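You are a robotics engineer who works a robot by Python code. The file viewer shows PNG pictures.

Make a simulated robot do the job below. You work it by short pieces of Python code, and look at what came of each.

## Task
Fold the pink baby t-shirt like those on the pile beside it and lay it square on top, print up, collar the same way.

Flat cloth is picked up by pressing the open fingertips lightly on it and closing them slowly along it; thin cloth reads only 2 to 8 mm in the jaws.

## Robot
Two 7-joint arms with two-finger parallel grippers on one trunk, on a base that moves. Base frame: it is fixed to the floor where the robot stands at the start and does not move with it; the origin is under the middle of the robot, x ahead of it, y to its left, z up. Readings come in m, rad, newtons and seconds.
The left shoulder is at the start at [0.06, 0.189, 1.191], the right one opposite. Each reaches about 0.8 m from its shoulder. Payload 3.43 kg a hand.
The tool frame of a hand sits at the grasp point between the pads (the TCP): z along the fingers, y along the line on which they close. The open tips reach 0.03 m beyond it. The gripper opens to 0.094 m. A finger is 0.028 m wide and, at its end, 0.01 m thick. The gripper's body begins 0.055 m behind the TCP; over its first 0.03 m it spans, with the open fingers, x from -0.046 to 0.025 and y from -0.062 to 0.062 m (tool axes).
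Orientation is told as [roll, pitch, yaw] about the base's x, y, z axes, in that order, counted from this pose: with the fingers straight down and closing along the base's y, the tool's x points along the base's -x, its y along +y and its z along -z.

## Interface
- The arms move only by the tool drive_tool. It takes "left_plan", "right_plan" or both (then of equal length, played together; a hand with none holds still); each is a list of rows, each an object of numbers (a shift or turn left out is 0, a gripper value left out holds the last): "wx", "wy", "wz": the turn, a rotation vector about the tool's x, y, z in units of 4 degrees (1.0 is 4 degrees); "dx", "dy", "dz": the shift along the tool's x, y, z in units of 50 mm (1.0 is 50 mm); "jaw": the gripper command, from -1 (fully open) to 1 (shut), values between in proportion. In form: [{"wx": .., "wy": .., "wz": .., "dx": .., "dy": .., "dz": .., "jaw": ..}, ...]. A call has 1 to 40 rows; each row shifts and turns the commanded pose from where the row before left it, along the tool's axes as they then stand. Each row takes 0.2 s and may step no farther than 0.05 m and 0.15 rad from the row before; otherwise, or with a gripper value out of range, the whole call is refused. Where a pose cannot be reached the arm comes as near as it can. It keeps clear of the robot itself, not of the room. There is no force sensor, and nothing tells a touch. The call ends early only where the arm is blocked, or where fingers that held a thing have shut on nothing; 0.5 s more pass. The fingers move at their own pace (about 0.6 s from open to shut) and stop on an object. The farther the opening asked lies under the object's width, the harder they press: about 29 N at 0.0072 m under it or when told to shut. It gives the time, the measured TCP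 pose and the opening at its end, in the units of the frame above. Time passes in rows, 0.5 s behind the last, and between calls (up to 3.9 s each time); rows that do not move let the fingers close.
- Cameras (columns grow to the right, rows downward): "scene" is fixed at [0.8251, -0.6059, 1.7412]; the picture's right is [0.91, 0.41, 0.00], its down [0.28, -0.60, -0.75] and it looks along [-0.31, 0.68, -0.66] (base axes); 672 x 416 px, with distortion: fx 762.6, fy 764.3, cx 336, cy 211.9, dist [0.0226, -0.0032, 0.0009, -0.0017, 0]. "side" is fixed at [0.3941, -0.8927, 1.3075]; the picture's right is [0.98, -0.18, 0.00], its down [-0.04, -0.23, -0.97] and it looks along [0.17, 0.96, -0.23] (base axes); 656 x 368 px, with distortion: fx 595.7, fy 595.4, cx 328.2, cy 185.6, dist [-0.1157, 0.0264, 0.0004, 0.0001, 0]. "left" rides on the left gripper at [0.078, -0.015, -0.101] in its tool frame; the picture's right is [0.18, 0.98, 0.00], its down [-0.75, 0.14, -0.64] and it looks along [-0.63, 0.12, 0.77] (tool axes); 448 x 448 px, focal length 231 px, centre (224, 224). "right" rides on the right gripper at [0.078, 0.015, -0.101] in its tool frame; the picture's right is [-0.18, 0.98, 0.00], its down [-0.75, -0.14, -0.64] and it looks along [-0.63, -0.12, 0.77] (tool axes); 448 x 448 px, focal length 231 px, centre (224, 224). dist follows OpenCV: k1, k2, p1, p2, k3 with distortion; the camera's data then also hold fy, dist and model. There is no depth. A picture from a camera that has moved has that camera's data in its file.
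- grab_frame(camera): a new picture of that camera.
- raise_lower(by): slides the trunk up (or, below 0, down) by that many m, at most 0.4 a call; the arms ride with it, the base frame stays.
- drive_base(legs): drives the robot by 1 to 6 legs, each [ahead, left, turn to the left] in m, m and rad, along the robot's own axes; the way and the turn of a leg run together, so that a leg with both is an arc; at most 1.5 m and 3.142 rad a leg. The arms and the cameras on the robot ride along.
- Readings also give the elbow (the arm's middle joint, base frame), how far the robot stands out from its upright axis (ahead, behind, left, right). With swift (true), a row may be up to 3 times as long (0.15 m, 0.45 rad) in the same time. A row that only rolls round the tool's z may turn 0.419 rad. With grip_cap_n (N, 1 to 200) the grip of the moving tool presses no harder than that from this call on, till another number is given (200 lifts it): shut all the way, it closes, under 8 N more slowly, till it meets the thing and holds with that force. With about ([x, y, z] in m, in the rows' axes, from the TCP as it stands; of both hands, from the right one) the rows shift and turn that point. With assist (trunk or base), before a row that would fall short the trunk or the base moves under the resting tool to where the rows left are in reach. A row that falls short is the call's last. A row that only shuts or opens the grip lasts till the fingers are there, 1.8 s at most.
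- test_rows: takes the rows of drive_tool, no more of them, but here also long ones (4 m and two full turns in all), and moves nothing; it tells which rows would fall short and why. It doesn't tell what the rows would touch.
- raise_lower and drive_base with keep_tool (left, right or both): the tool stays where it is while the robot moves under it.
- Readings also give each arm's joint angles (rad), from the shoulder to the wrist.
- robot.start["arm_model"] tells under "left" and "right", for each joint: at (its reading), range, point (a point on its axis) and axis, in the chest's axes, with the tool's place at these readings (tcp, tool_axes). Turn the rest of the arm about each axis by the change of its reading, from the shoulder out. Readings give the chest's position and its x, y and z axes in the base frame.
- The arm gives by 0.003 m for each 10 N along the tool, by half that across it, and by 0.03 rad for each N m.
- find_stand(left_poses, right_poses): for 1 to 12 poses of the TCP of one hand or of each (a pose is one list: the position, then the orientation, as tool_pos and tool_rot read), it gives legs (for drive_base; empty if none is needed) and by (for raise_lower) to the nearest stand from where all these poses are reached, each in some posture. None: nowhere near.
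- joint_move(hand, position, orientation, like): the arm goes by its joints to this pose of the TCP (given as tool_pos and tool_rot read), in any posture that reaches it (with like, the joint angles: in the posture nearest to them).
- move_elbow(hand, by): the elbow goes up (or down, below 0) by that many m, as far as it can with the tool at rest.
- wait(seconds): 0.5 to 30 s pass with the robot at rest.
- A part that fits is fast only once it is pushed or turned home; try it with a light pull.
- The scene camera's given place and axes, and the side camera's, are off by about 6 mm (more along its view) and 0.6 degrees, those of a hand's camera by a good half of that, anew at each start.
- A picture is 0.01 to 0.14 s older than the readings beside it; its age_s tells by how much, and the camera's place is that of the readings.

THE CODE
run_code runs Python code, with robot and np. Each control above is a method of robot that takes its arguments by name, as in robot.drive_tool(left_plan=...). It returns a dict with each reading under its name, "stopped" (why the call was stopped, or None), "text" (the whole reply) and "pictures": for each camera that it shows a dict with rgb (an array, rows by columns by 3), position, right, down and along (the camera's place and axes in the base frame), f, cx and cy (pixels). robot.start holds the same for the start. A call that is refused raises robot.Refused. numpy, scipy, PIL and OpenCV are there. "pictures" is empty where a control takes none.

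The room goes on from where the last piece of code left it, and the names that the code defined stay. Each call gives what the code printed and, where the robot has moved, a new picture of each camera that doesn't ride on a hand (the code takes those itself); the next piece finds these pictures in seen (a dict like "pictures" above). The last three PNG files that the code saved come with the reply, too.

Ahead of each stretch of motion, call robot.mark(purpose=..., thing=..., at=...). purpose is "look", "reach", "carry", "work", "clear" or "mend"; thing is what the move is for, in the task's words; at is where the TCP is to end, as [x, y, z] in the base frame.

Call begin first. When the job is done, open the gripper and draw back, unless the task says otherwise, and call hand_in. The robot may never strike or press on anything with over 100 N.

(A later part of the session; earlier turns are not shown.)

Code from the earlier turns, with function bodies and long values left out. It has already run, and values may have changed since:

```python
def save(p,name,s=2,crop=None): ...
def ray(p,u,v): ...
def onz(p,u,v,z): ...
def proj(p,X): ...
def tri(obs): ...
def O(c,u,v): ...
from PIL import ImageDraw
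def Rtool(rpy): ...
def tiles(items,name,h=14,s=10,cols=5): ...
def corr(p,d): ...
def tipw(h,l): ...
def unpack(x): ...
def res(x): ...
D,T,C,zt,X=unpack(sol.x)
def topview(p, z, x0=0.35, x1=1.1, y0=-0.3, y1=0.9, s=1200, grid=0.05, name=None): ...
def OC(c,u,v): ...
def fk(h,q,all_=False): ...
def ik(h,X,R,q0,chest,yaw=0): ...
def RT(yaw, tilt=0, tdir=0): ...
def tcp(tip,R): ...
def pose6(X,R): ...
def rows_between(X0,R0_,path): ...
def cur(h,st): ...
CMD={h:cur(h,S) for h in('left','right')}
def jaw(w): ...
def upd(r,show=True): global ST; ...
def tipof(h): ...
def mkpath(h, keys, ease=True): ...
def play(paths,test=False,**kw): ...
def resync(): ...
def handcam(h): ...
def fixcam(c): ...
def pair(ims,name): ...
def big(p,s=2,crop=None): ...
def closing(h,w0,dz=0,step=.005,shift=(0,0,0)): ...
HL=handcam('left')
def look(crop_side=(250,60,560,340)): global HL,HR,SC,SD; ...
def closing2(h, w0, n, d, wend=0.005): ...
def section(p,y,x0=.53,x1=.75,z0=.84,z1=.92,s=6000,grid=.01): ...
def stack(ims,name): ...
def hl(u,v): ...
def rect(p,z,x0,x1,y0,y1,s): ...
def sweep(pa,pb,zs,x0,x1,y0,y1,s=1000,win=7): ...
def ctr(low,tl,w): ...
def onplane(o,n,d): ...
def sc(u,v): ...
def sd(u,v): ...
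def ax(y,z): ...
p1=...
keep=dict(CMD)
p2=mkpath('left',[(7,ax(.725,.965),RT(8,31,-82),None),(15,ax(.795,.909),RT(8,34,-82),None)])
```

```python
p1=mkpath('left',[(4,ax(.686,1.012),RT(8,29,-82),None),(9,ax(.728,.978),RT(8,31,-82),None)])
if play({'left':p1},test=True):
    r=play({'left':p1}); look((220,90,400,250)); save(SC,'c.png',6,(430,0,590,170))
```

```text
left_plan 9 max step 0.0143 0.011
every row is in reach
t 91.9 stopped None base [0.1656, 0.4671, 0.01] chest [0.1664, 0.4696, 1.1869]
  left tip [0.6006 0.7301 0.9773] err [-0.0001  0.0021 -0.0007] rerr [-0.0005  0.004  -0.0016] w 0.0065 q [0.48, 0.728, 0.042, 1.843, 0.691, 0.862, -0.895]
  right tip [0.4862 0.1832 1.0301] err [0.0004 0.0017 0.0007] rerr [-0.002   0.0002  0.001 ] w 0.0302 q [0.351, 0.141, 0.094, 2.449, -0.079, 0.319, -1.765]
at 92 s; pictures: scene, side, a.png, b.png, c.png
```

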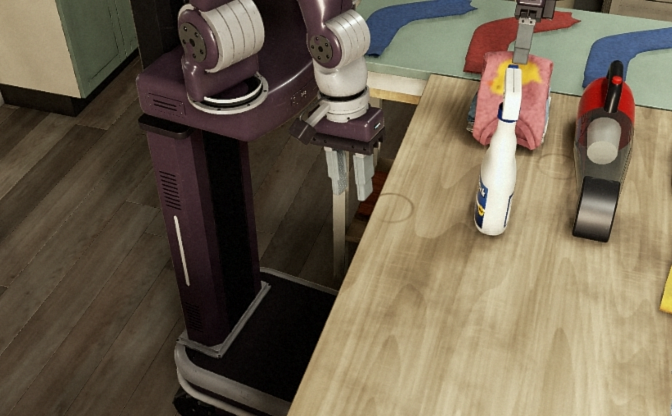

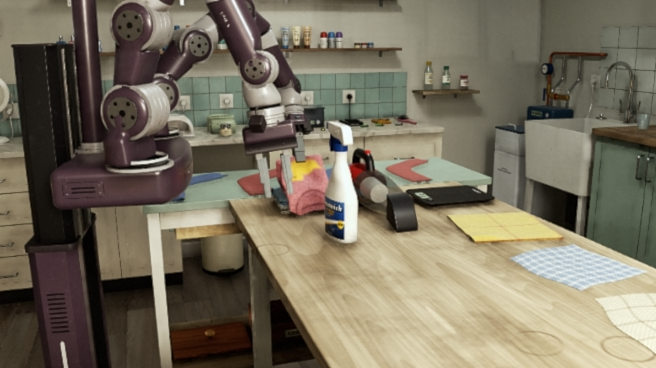

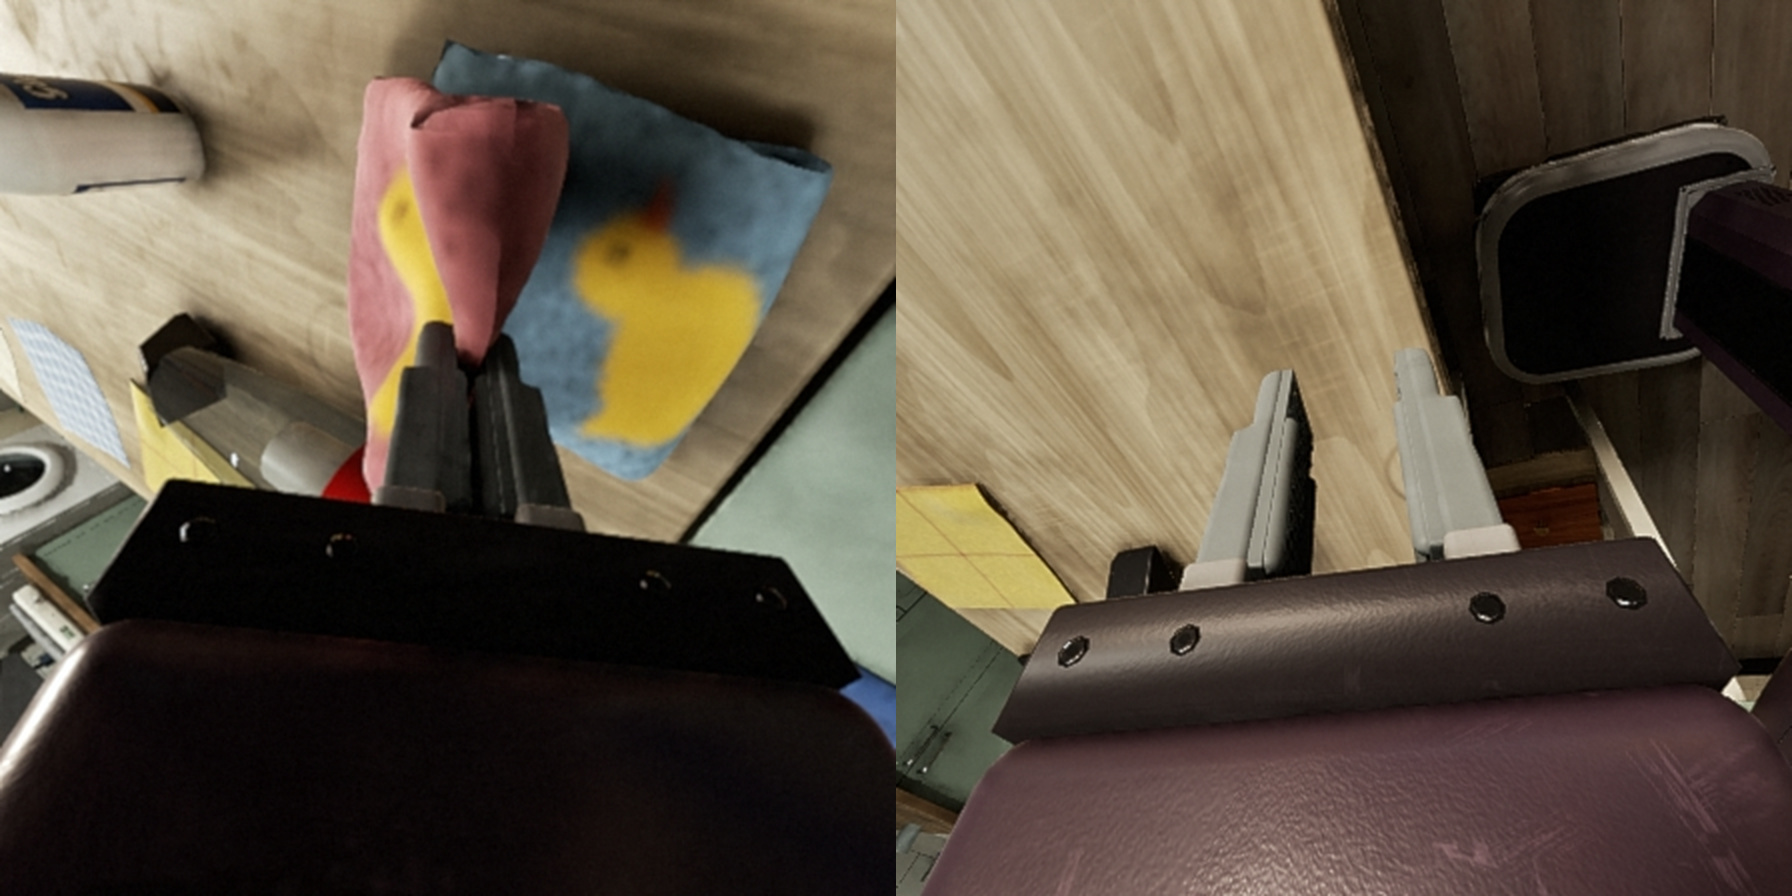

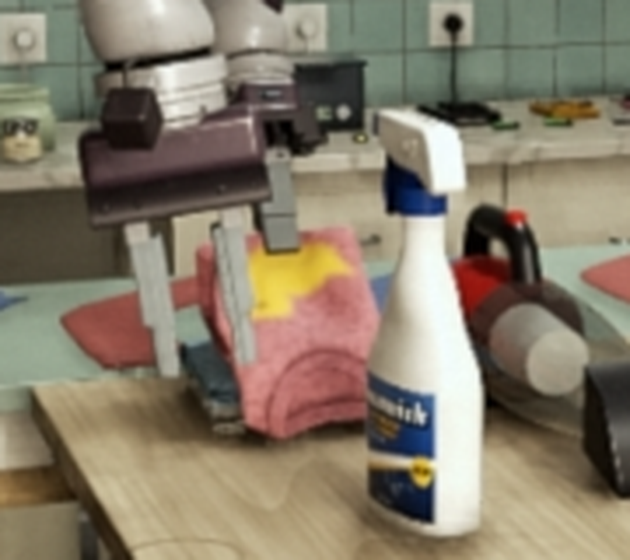

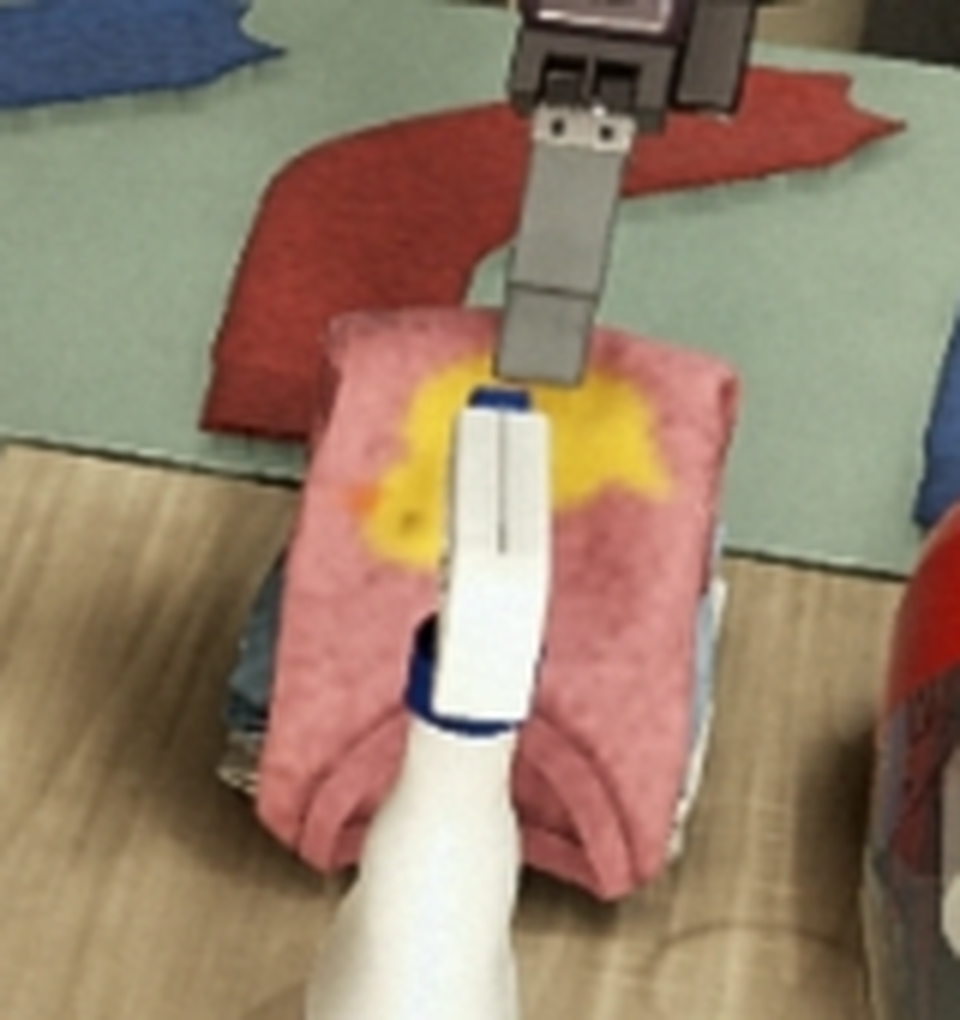

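```python
def ax2(y,z,dx=-.004): a=ax(y,z); return (a[0]+dx,y,z)
p1=mkpath('left',[(5,ax2(.765,.946,-.002),RT(8,33,-82),None),(10,ax2(.795,.910),RT(8,34,-82),None)])
if play({'left':p1},test=True):
    r=play({'left':p1}); look((220,90,400,250)); save(SC,'c.png',6,(430,0,590,170))
```

```text
left_plan 10 max step 0.0121 0.008
every row is in reach
t 94.3 stopped None base [0.1656, 0.4671, 0.01] chest [0.1662, 0.4694, 1.187]
  left tip [0.588  0.7961 0.9103] err [-0.0005  0.0013  0.0001] rerr [-0.0085 -0.0012  0.0014] w 0.0073 q [0.654, 0.962, 0.07, 1.641, 0.668, 0.918, -1.056]
  right tip [0.486  0.183  1.0301] err [0.0002 0.0015 0.0007] rerr [-0.0001 -0.001   0.0011] w 0.0302 q [0.351, 0.141, 0.094, 2.449, -0.077, 0.319, -1.765]
at 94 s; pictures: scene, side, a.png, b.png, c.png
```

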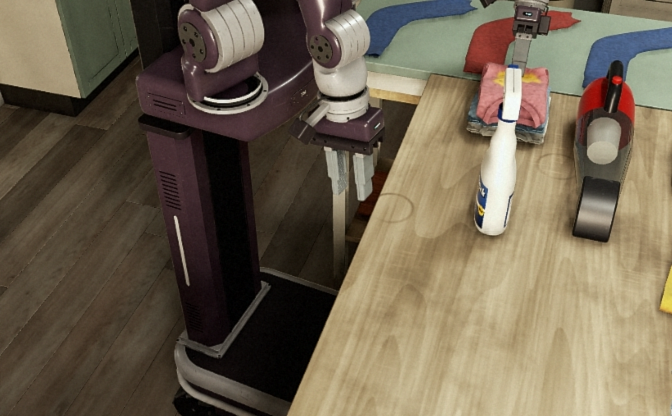

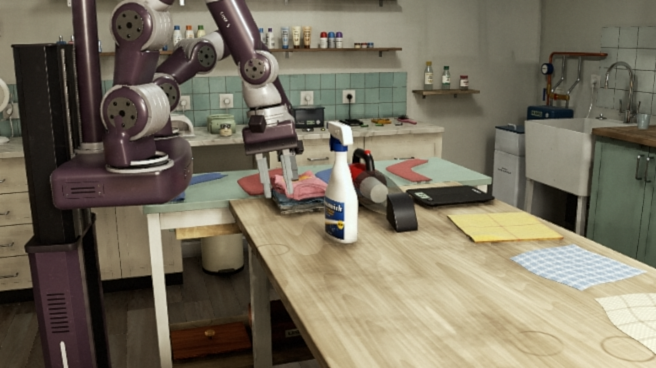

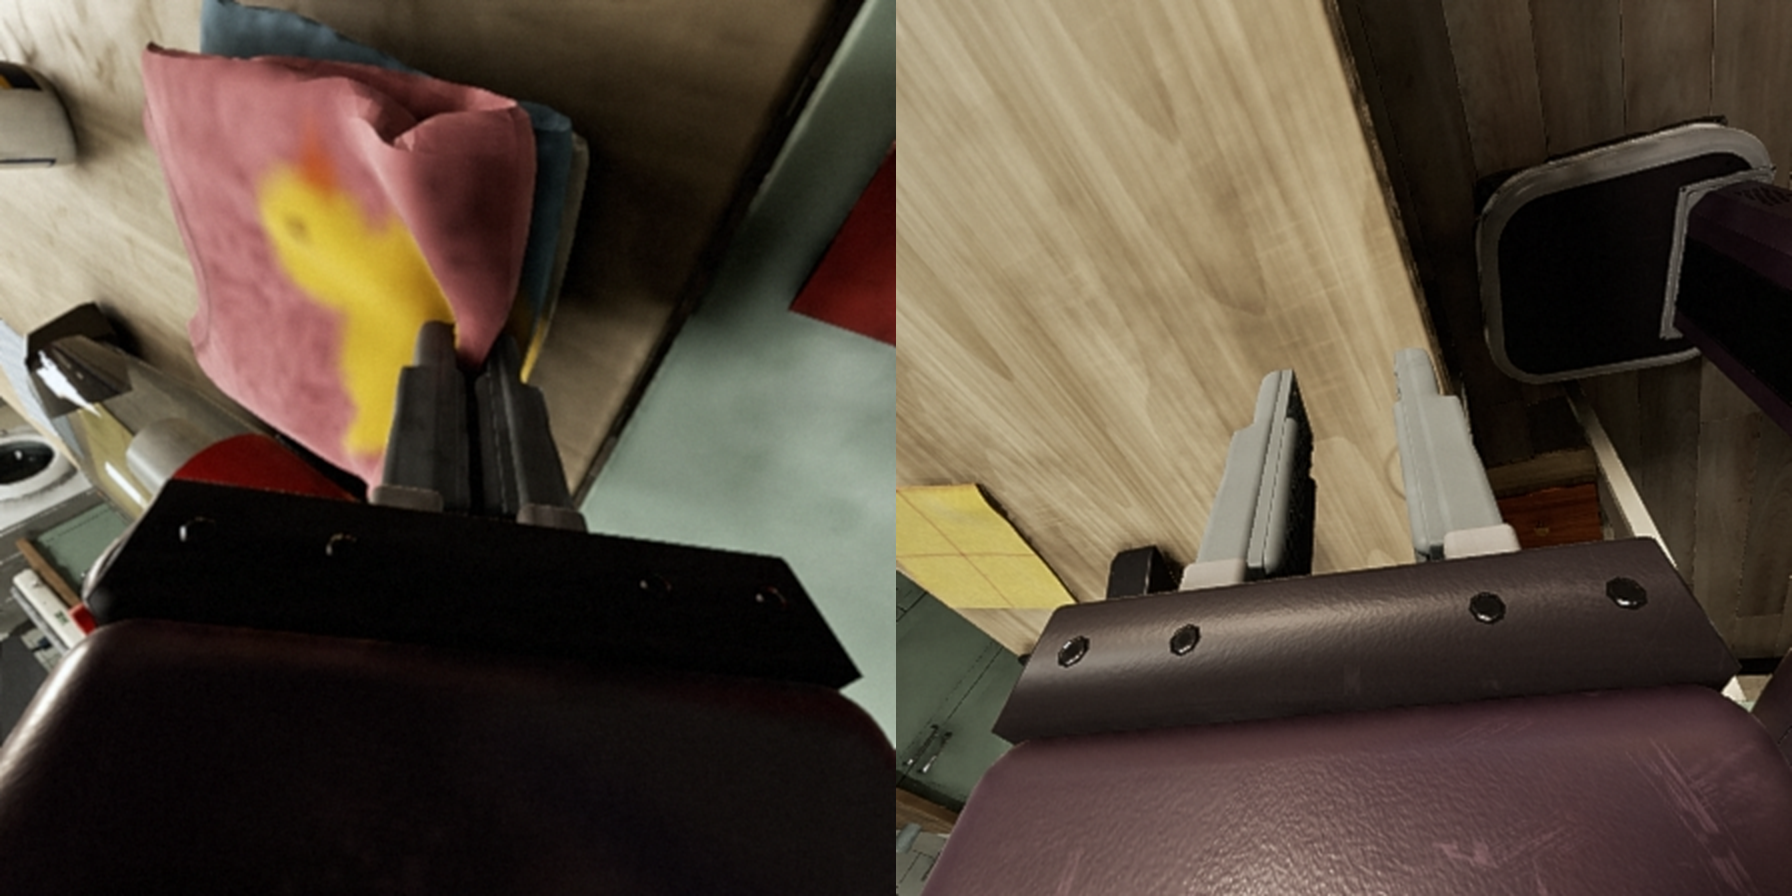

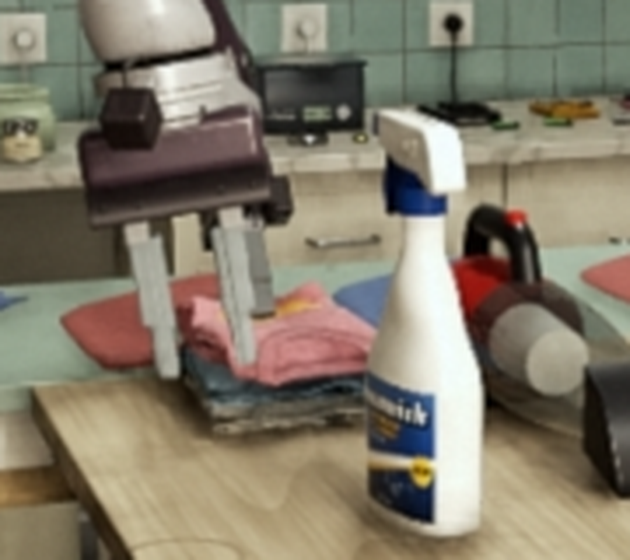

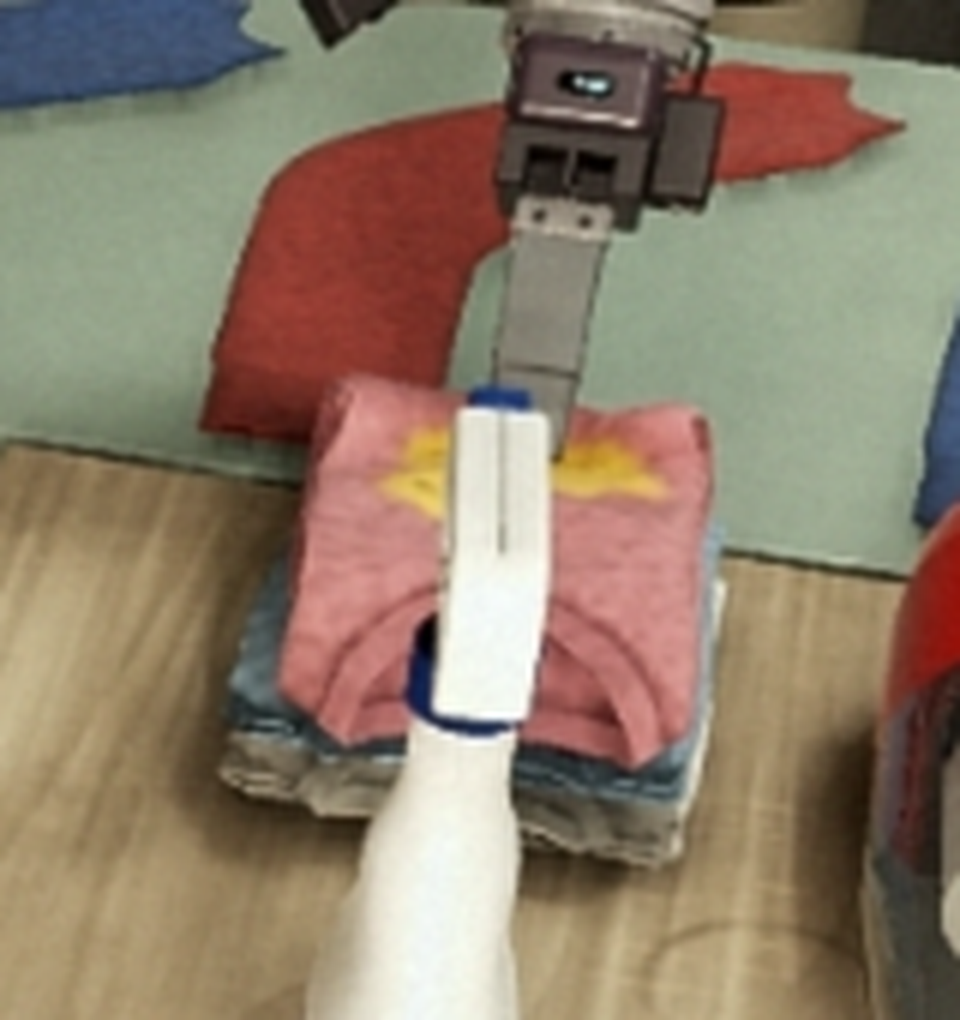

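```python
def sc(u,v): return (SC,430+u/6-.42,v/6-.42)
def sd(u,v): return (SD,220+u/3.5-.35,90+v/3.5-.35)
print('near collar tip',tri([sc(345,744),sd(272,387)]))
print('near shoulder',tri([sc(282,688),hl(150,46)]))
print('far shoulder',tri([sc(692,735),hl(196,357)]))
print('far collar tip',tri([sc(637,770),hl(192,328)]))
print('beak',tri([sc(385,480),hl(315,150)]))
print('tail',tri([sc(668,492),hl(348,450)]))
print('nose near top',tri([sc(345,380),hl(405,148)]))
pair([topview(SC,.903,.47,.74,.57,.85,2600,.02),topview(HL,.90,.47,.74,.57,.85,2600,.02)],'a.png')
save(SD,'b.png',12,(262,165,340,222))
```

```text
near collar tip (array([0.5774, 0.6268, 0.8907]), [array([ 0., -0.]), array([ 0., -0.])])
near shoulder (array([0.5543, 0.631 , 0.9033]), [array([ 0.3, -0. ]), array([-0.2, -1.1])])
far shoulder (array([0.681 , 0.6503, 0.9086]), [array([ 0. , -0.1]), array([ 0. , -0.1])])
far collar tip (array([0.6701, 0.6377, 0.9012]), [array([ 1.2, -0.5]), array([ 0.2, -2.3])])
beak (array([0.5523, 0.7359, 0.9212]), [array([-1.6, -0. ]), array([0. , 6.6])])
tail (array([0.6437, 0.7678, 0.9215]), [array([ 0.1, -0.2]), array([ 0.1, -0.4])])
nose near top (array([0.5316, 0.774 , 0.9339]), [array([ 1.1, -0.1]), array([ 0.4, -6.5])])
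at 94 s; pictures: a.png, b.png
```

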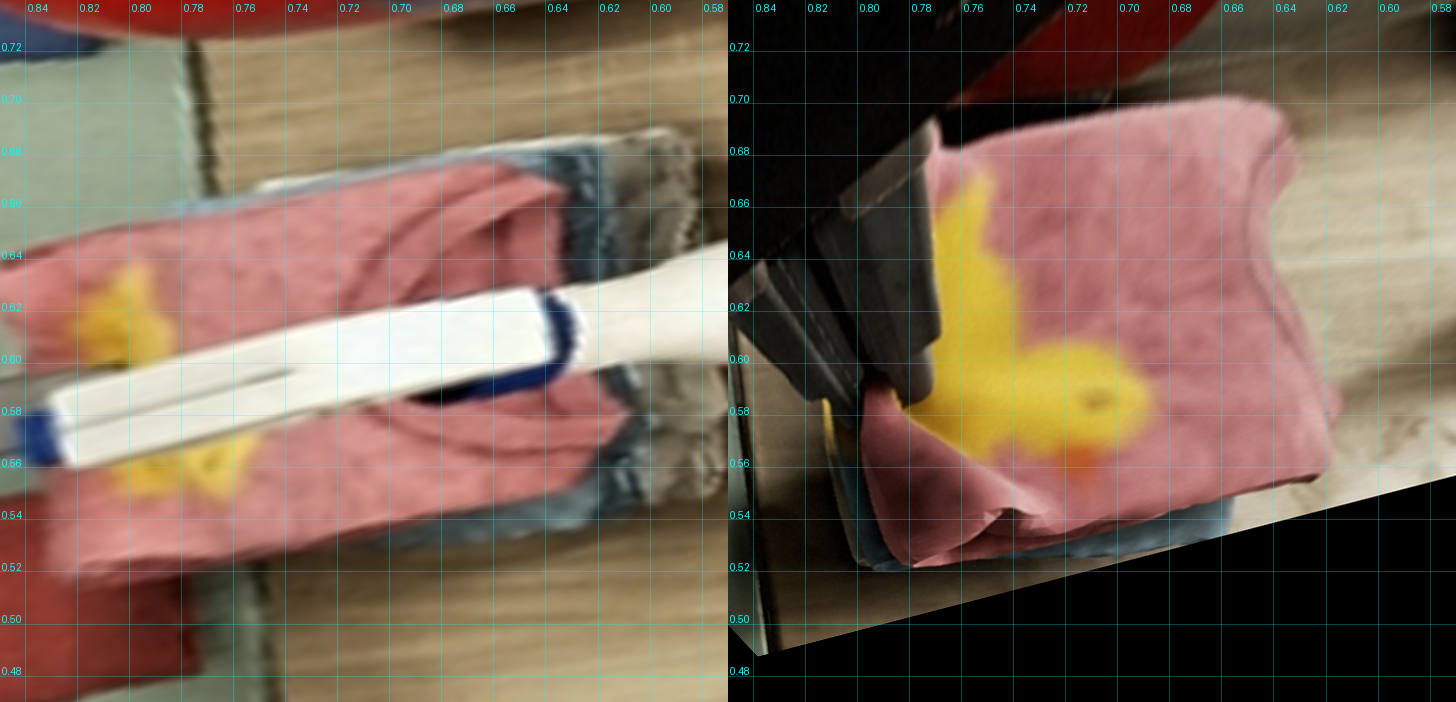

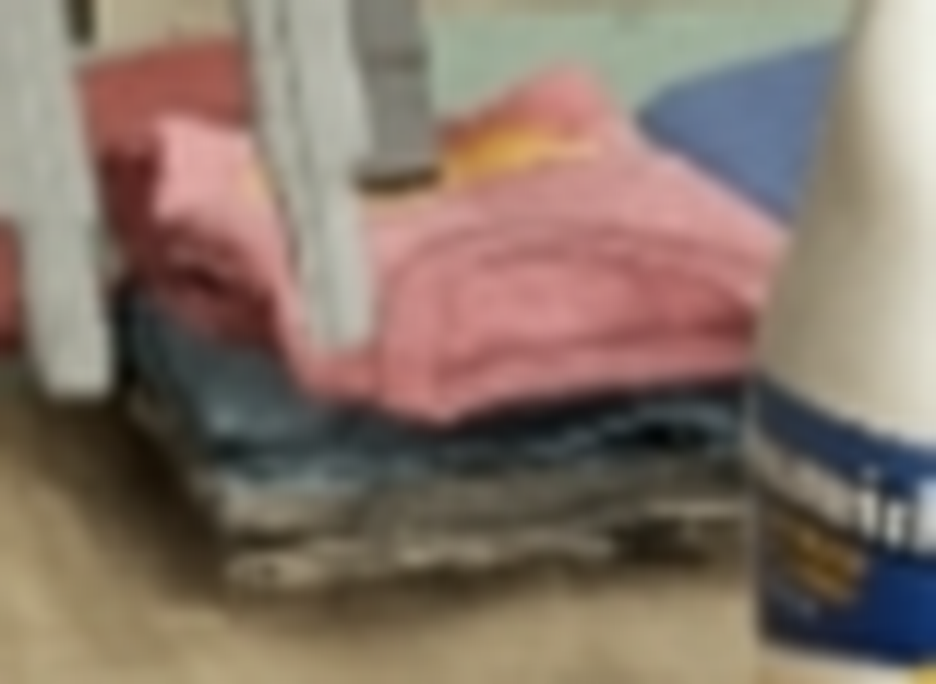

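```python
p1=mkpath('left',[(3,(.593,.798,.910),RT(8,34,-82),None),(7,(.591,.812,.916),RT(8,32,-82),.036),(11,(.588,.828,.945),RT(8,24,-82),None),(17,(.585,.80,.995),RT(8,8,-82),None)])
if play({'left':p1},test=True):
    robot.mark(purpose='clear',thing='folded pink baby t-shirt: let go on the pile',at=list(map(float,p1[-1][0])))
    r=play({'left':p1}); look((220,90,400,250)); save(SC,'c.png',6,(430,0,590,170)); save(SD,'b.png',12,(262,165,340,222))
```

```text
left_plan 17 max step 0.013 0.051
every row is in reach
t 97.9 stopped None base [0.1656, 0.4672, 0.01] chest [0.1663, 0.4693, 1.1869]
  left tip [0.5849 0.8016 0.9941] err [-0.      0.0017 -0.0009] rerr [-0.0036  0.0015 -0.0016] w 0.0363 q [0.452, 0.599, 0.031, 1.887, 0.215, 0.682, -0.492]
  right tip [0.4864 0.1829 1.0299] err [0.0006 0.0014 0.0005] rerr [-0.0019  0.0012 -0.0001] w 0.0302 q [0.349, 0.143, 0.094, 2.447, -0.079, 0.319, -1.761]
at 98 s; pictures: scene, side, a.png, c.png, b.png
```

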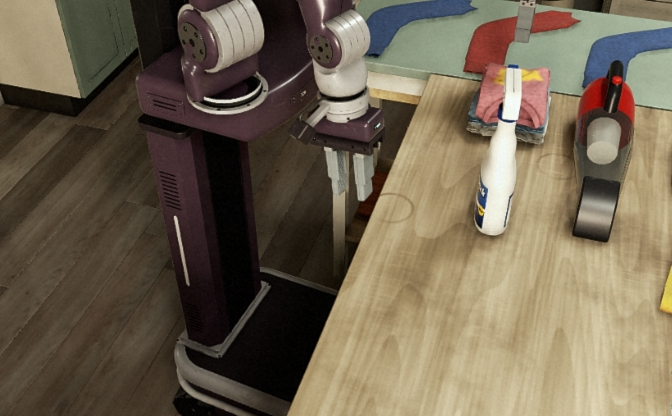

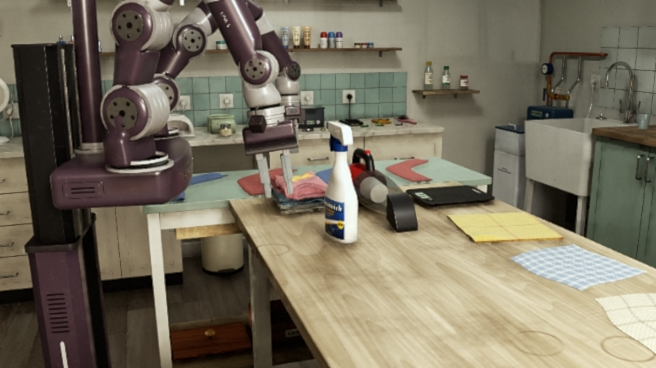

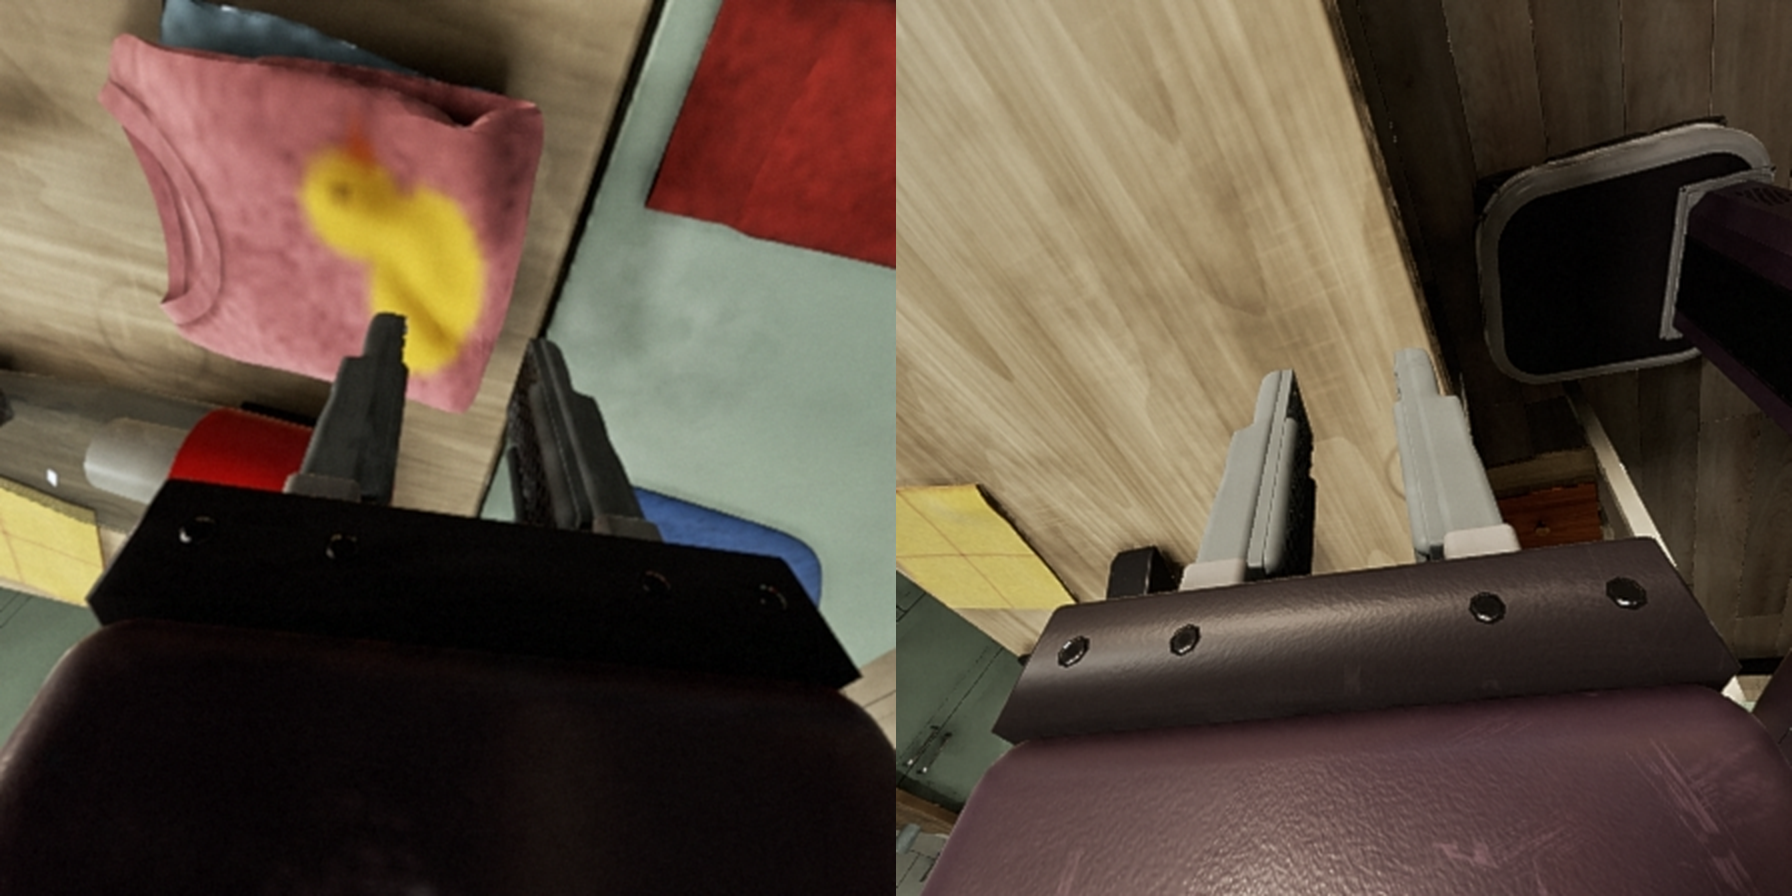

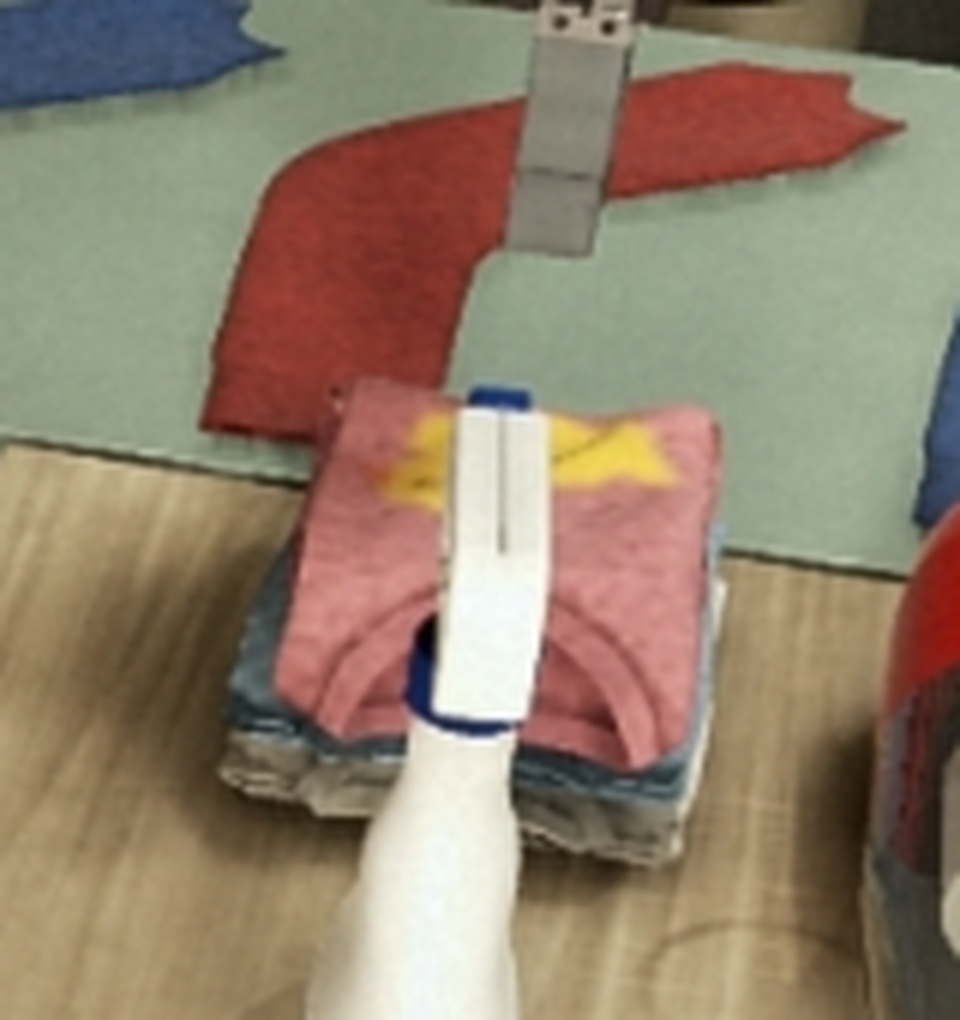

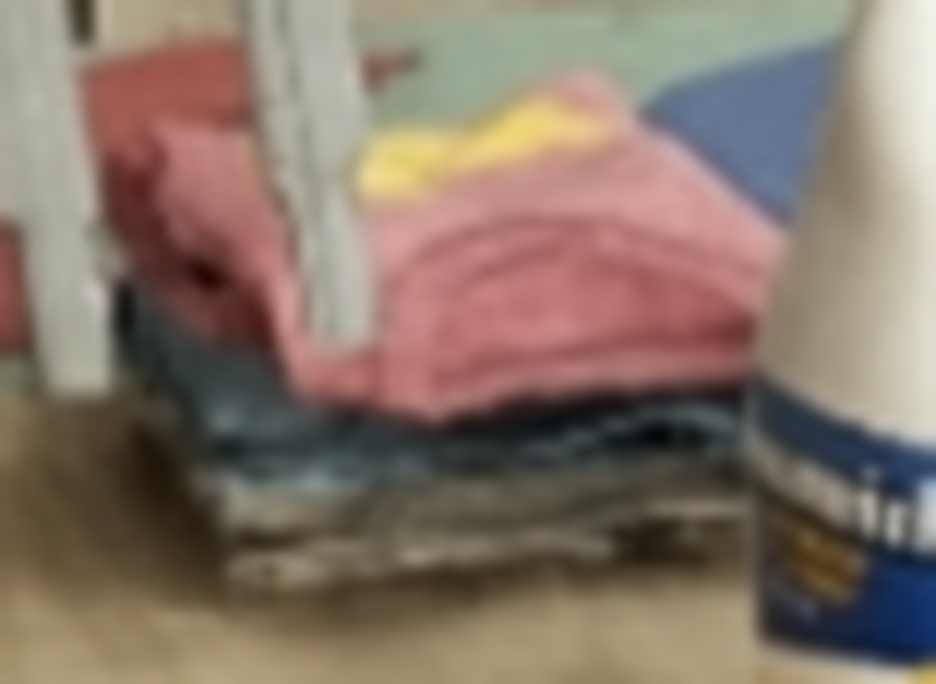

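```python
F={'near collar tip':[sc(340,742),hl(100,98),(SD,262+435/12-.45,165+420/12-.45)],
'near shoulder':[sc(278,688),hl(122,36),(SD,262+298/12-.45,165+392/12-.45)],
'far shoulder':[sc(690,737),hl(182,338)],
'far collar tip':[sc(640,770),hl(162,304)],
'tail':[sc(680,484),(SD,262+612/12-.45,165+132/12-.45)],
'eye':[sc(424,484),hl(340,188)],
'nose near kink':[sc(358,382),hl(470,126),(SD,262+158/12-.45,165+125/12-.45)],
'nose far corner':[sc(710,412),hl(460,412),(SD,262+590/12-.45,165+70/12-.45)]}
for k,o in F.items(): print(k,tri(o))
zs=np.arange(.886,.945,.001); V=sweep(HL,SC,zs,.50,.70,.60,.84,win=6)
ys=np.arange(.80,.63,-.02);print('      ',' '.join(f'{y:11.3f}' for y in ys))
for x in (.66,.645,.63,.57,.555):
    i=int((.70-x)*1000)
    print(f'{x:.3f} ',' '.join(f'{zs[V[:,i,int((.84-y)*1000)].argmax()]:.3f}({V[:,i,int((.84-y)*1000)].max():.2f})' for y in ys))
ims=[topview(HL,.908,.47,.74,.57,.85,2600,.02),topview(SC,.908,.47,.74,.57,.85,2600,.02)]
pile=[(.569,.629),(.612,.645),(.656,.643),(.680,.668),(.662,.813),(.592,.809),(.524,.793),(.531,.652),(.569,.629)]
for im in ims: ImageDraw.Draw(im).line([((.85-y)*2600,(.74-x)*2600) for x,y in pile],fill=(0,0,255),width=2)
pair(ims,'a.png'); save(HL,'b.png',5,(35,0,290,215))
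```

```text
near collar tip (array([0.5777, 0.6181, 0.8959]), [array([0. , 0.4]), array([ 0.4, -0.6]), array([ 0.1, -0.4])])
near shoulder (array([0.5509, 0.6341, 0.8998]), [array([-0.5,  0.3]), array([ 0.8, -1.6]), array([ 0.7, -0.4])])
far shoulder (array([0.68  , 0.6543, 0.9049]), [array([-0. , -0.1]), array([ 0., -0.])])
far collar tip (array([0.6681, 0.6397, 0.8981]), [array([-0.3,  0. ]), array([0.1, 0.5])])
tail (array([0.644 , 0.7798, 0.9193]), [array([-0.5, -0.7]), array([0.5, 0.3])])
eye (array([0.5684, 0.7346, 0.9244]), [array([-0.3, -0.1]), array([0. , 0.7])])
nose near kink (array([0.5321, 0.7776, 0.9297]), [array([-0.5,  0.6]), array([0.5, 1.5]), array([-0. , -0.5])])
nose far corner (array([0.6449, 0.8138, 0.9284]), [array([-0.4, -0.6]), array([ 0.5, -1.4]), array([ 0.8, -0. ])])
             0.800       0.780       0.760       0.740       0.720       0.700       0.680       0.660       0.640
0.660  0.889(0.28) 0.896(0.37) 0.914(0.15) 0.928(0.43) 0.924(0.51) 0.923(0.65) 0.915(0.52) 0.907(0.60) 0.900(0.52)
0.645  0.929(0.44) 0.890(0.31) 0.927(0.25) 0.928(0.37) 0.927(0.61) 0.886(0.38) 0.918(0.55) 0.910(0.52) 0.905(0.43)
0.630  0.928(0.33) 0.917(0.46) 0.896(0.29) 0.937(0.21) 0.901(0.33) 0.909(0.42) 0.944(0.30) 0.944(0.45) 0.942(0.66)
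0.570  0.931(0.11) 0.934(0.37) 0.921(0.47) 0.924(0.51) 0.925(0.60) 0.926(0.63) 0.924(0.54) 0.938(0.26) 0.913(0.59)
0.555  0.886(0.33) 0.922(0.34) 0.921(0.67) 0.922(0.61) 0.924(0.58) 0.925(0.79) 0.924(0.81) 0.918(0.61) 0.900(0.12)
at 98 s; pictures: a.png, b.png
```

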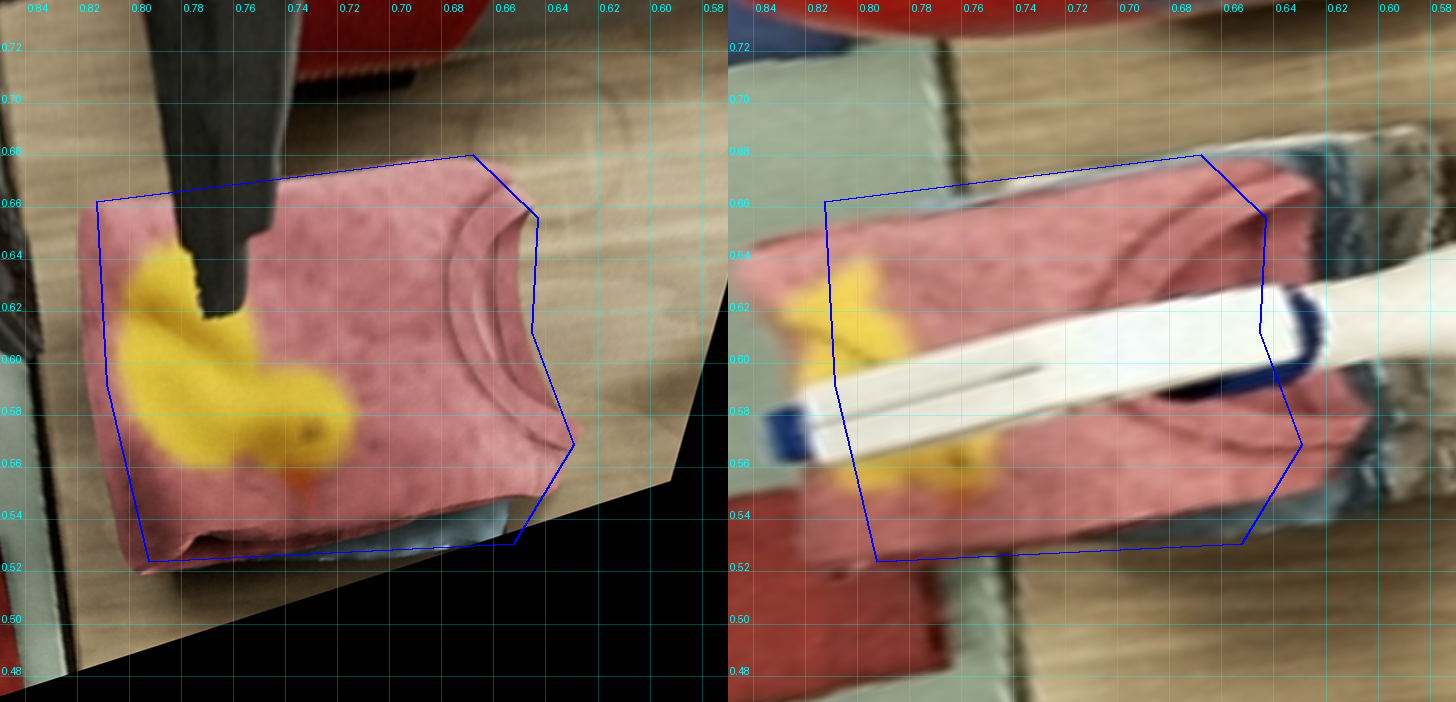

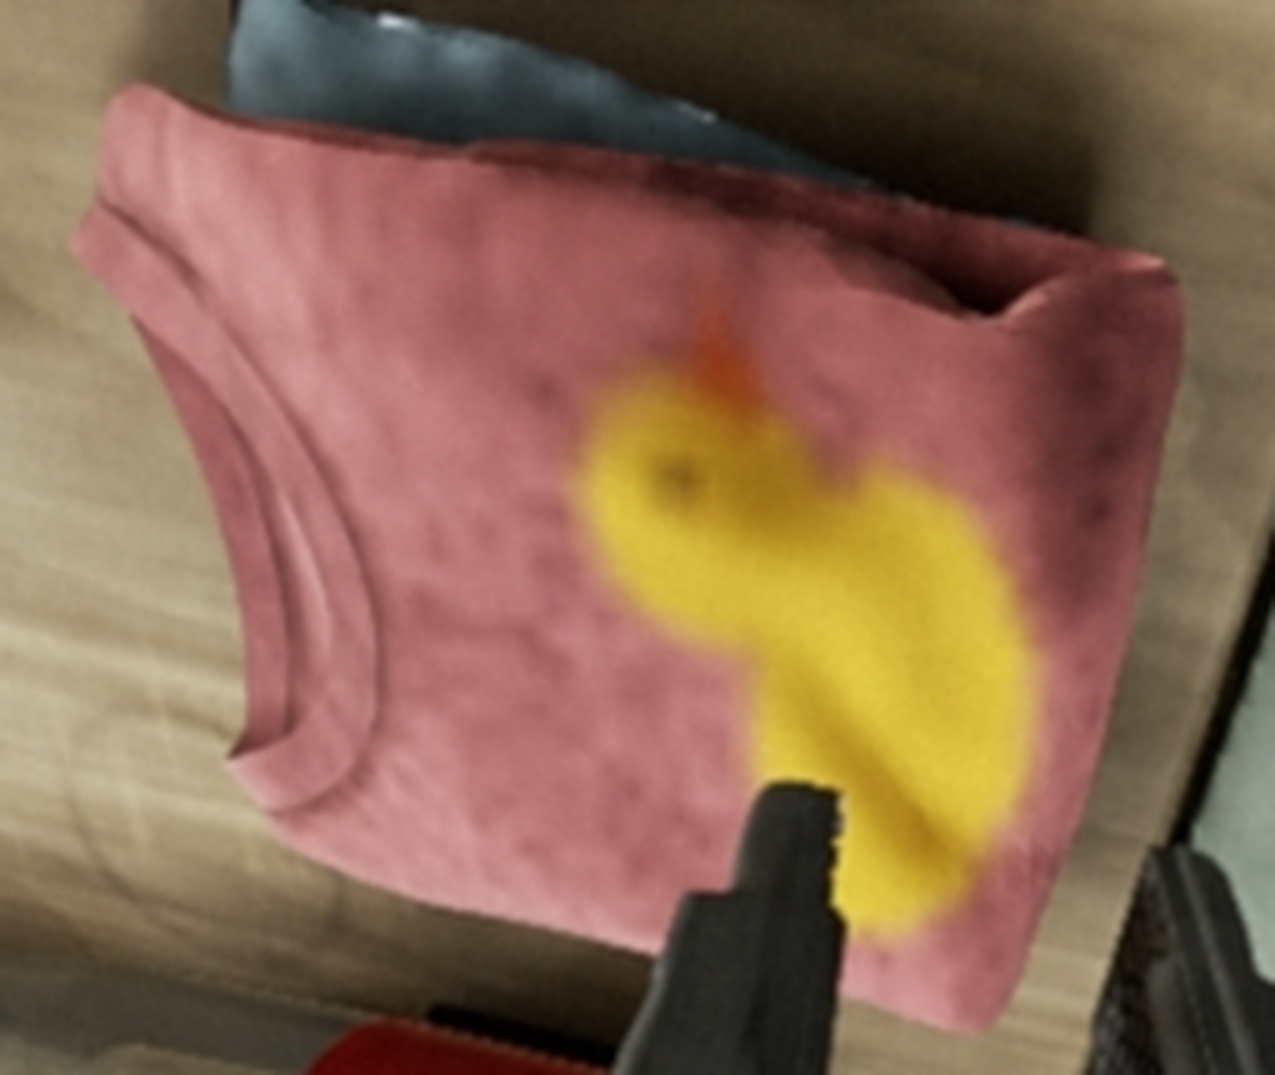

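```python
p1=mkpath('left',[(13,(.592,.792,.945),RT(99),.094),(19,(.592,.792,.903),None,None),(22,(.592,.792,.893),None,None)])
if play({'left':p1},test=True):
    robot.mark(purpose='work',thing='folded pink baby t-shirt: pat its fold flat',at=list(map(float,p1[-1][0])))
    r=play({'left':p1}); look((220,90,400,250)); save(SC,'c.png',6,(430,0,590,170)); save(SD,'b.png',12,(262,165,340,222))
```

```text
left_plan 22 max step 0.0087 0.132
every row is in reach
t 102.8 stopped None base [0.1657, 0.4671, 0.01] chest [0.1662, 0.4694, 1.1867]
  left tip [0.5913 0.7929 0.8925] err [-0.0007  0.001  -0.0005] rerr [-0.002  -0.0003  0.0001] w 0.0941 q [0.344, 0.78, 0.15, 1.838, 0.003, 0.374, 1.372]
  right tip [0.4858 0.183  1.0304] err [0.     0.0015 0.001 ] rerr [-0.0001 -0.001   0.0011] w 0.0302 q [0.351, 0.14, 0.094, 2.449, -0.077, 0.319, -1.765]
at 103 s; pictures: scene, side, a.png, c.png, b.png
```

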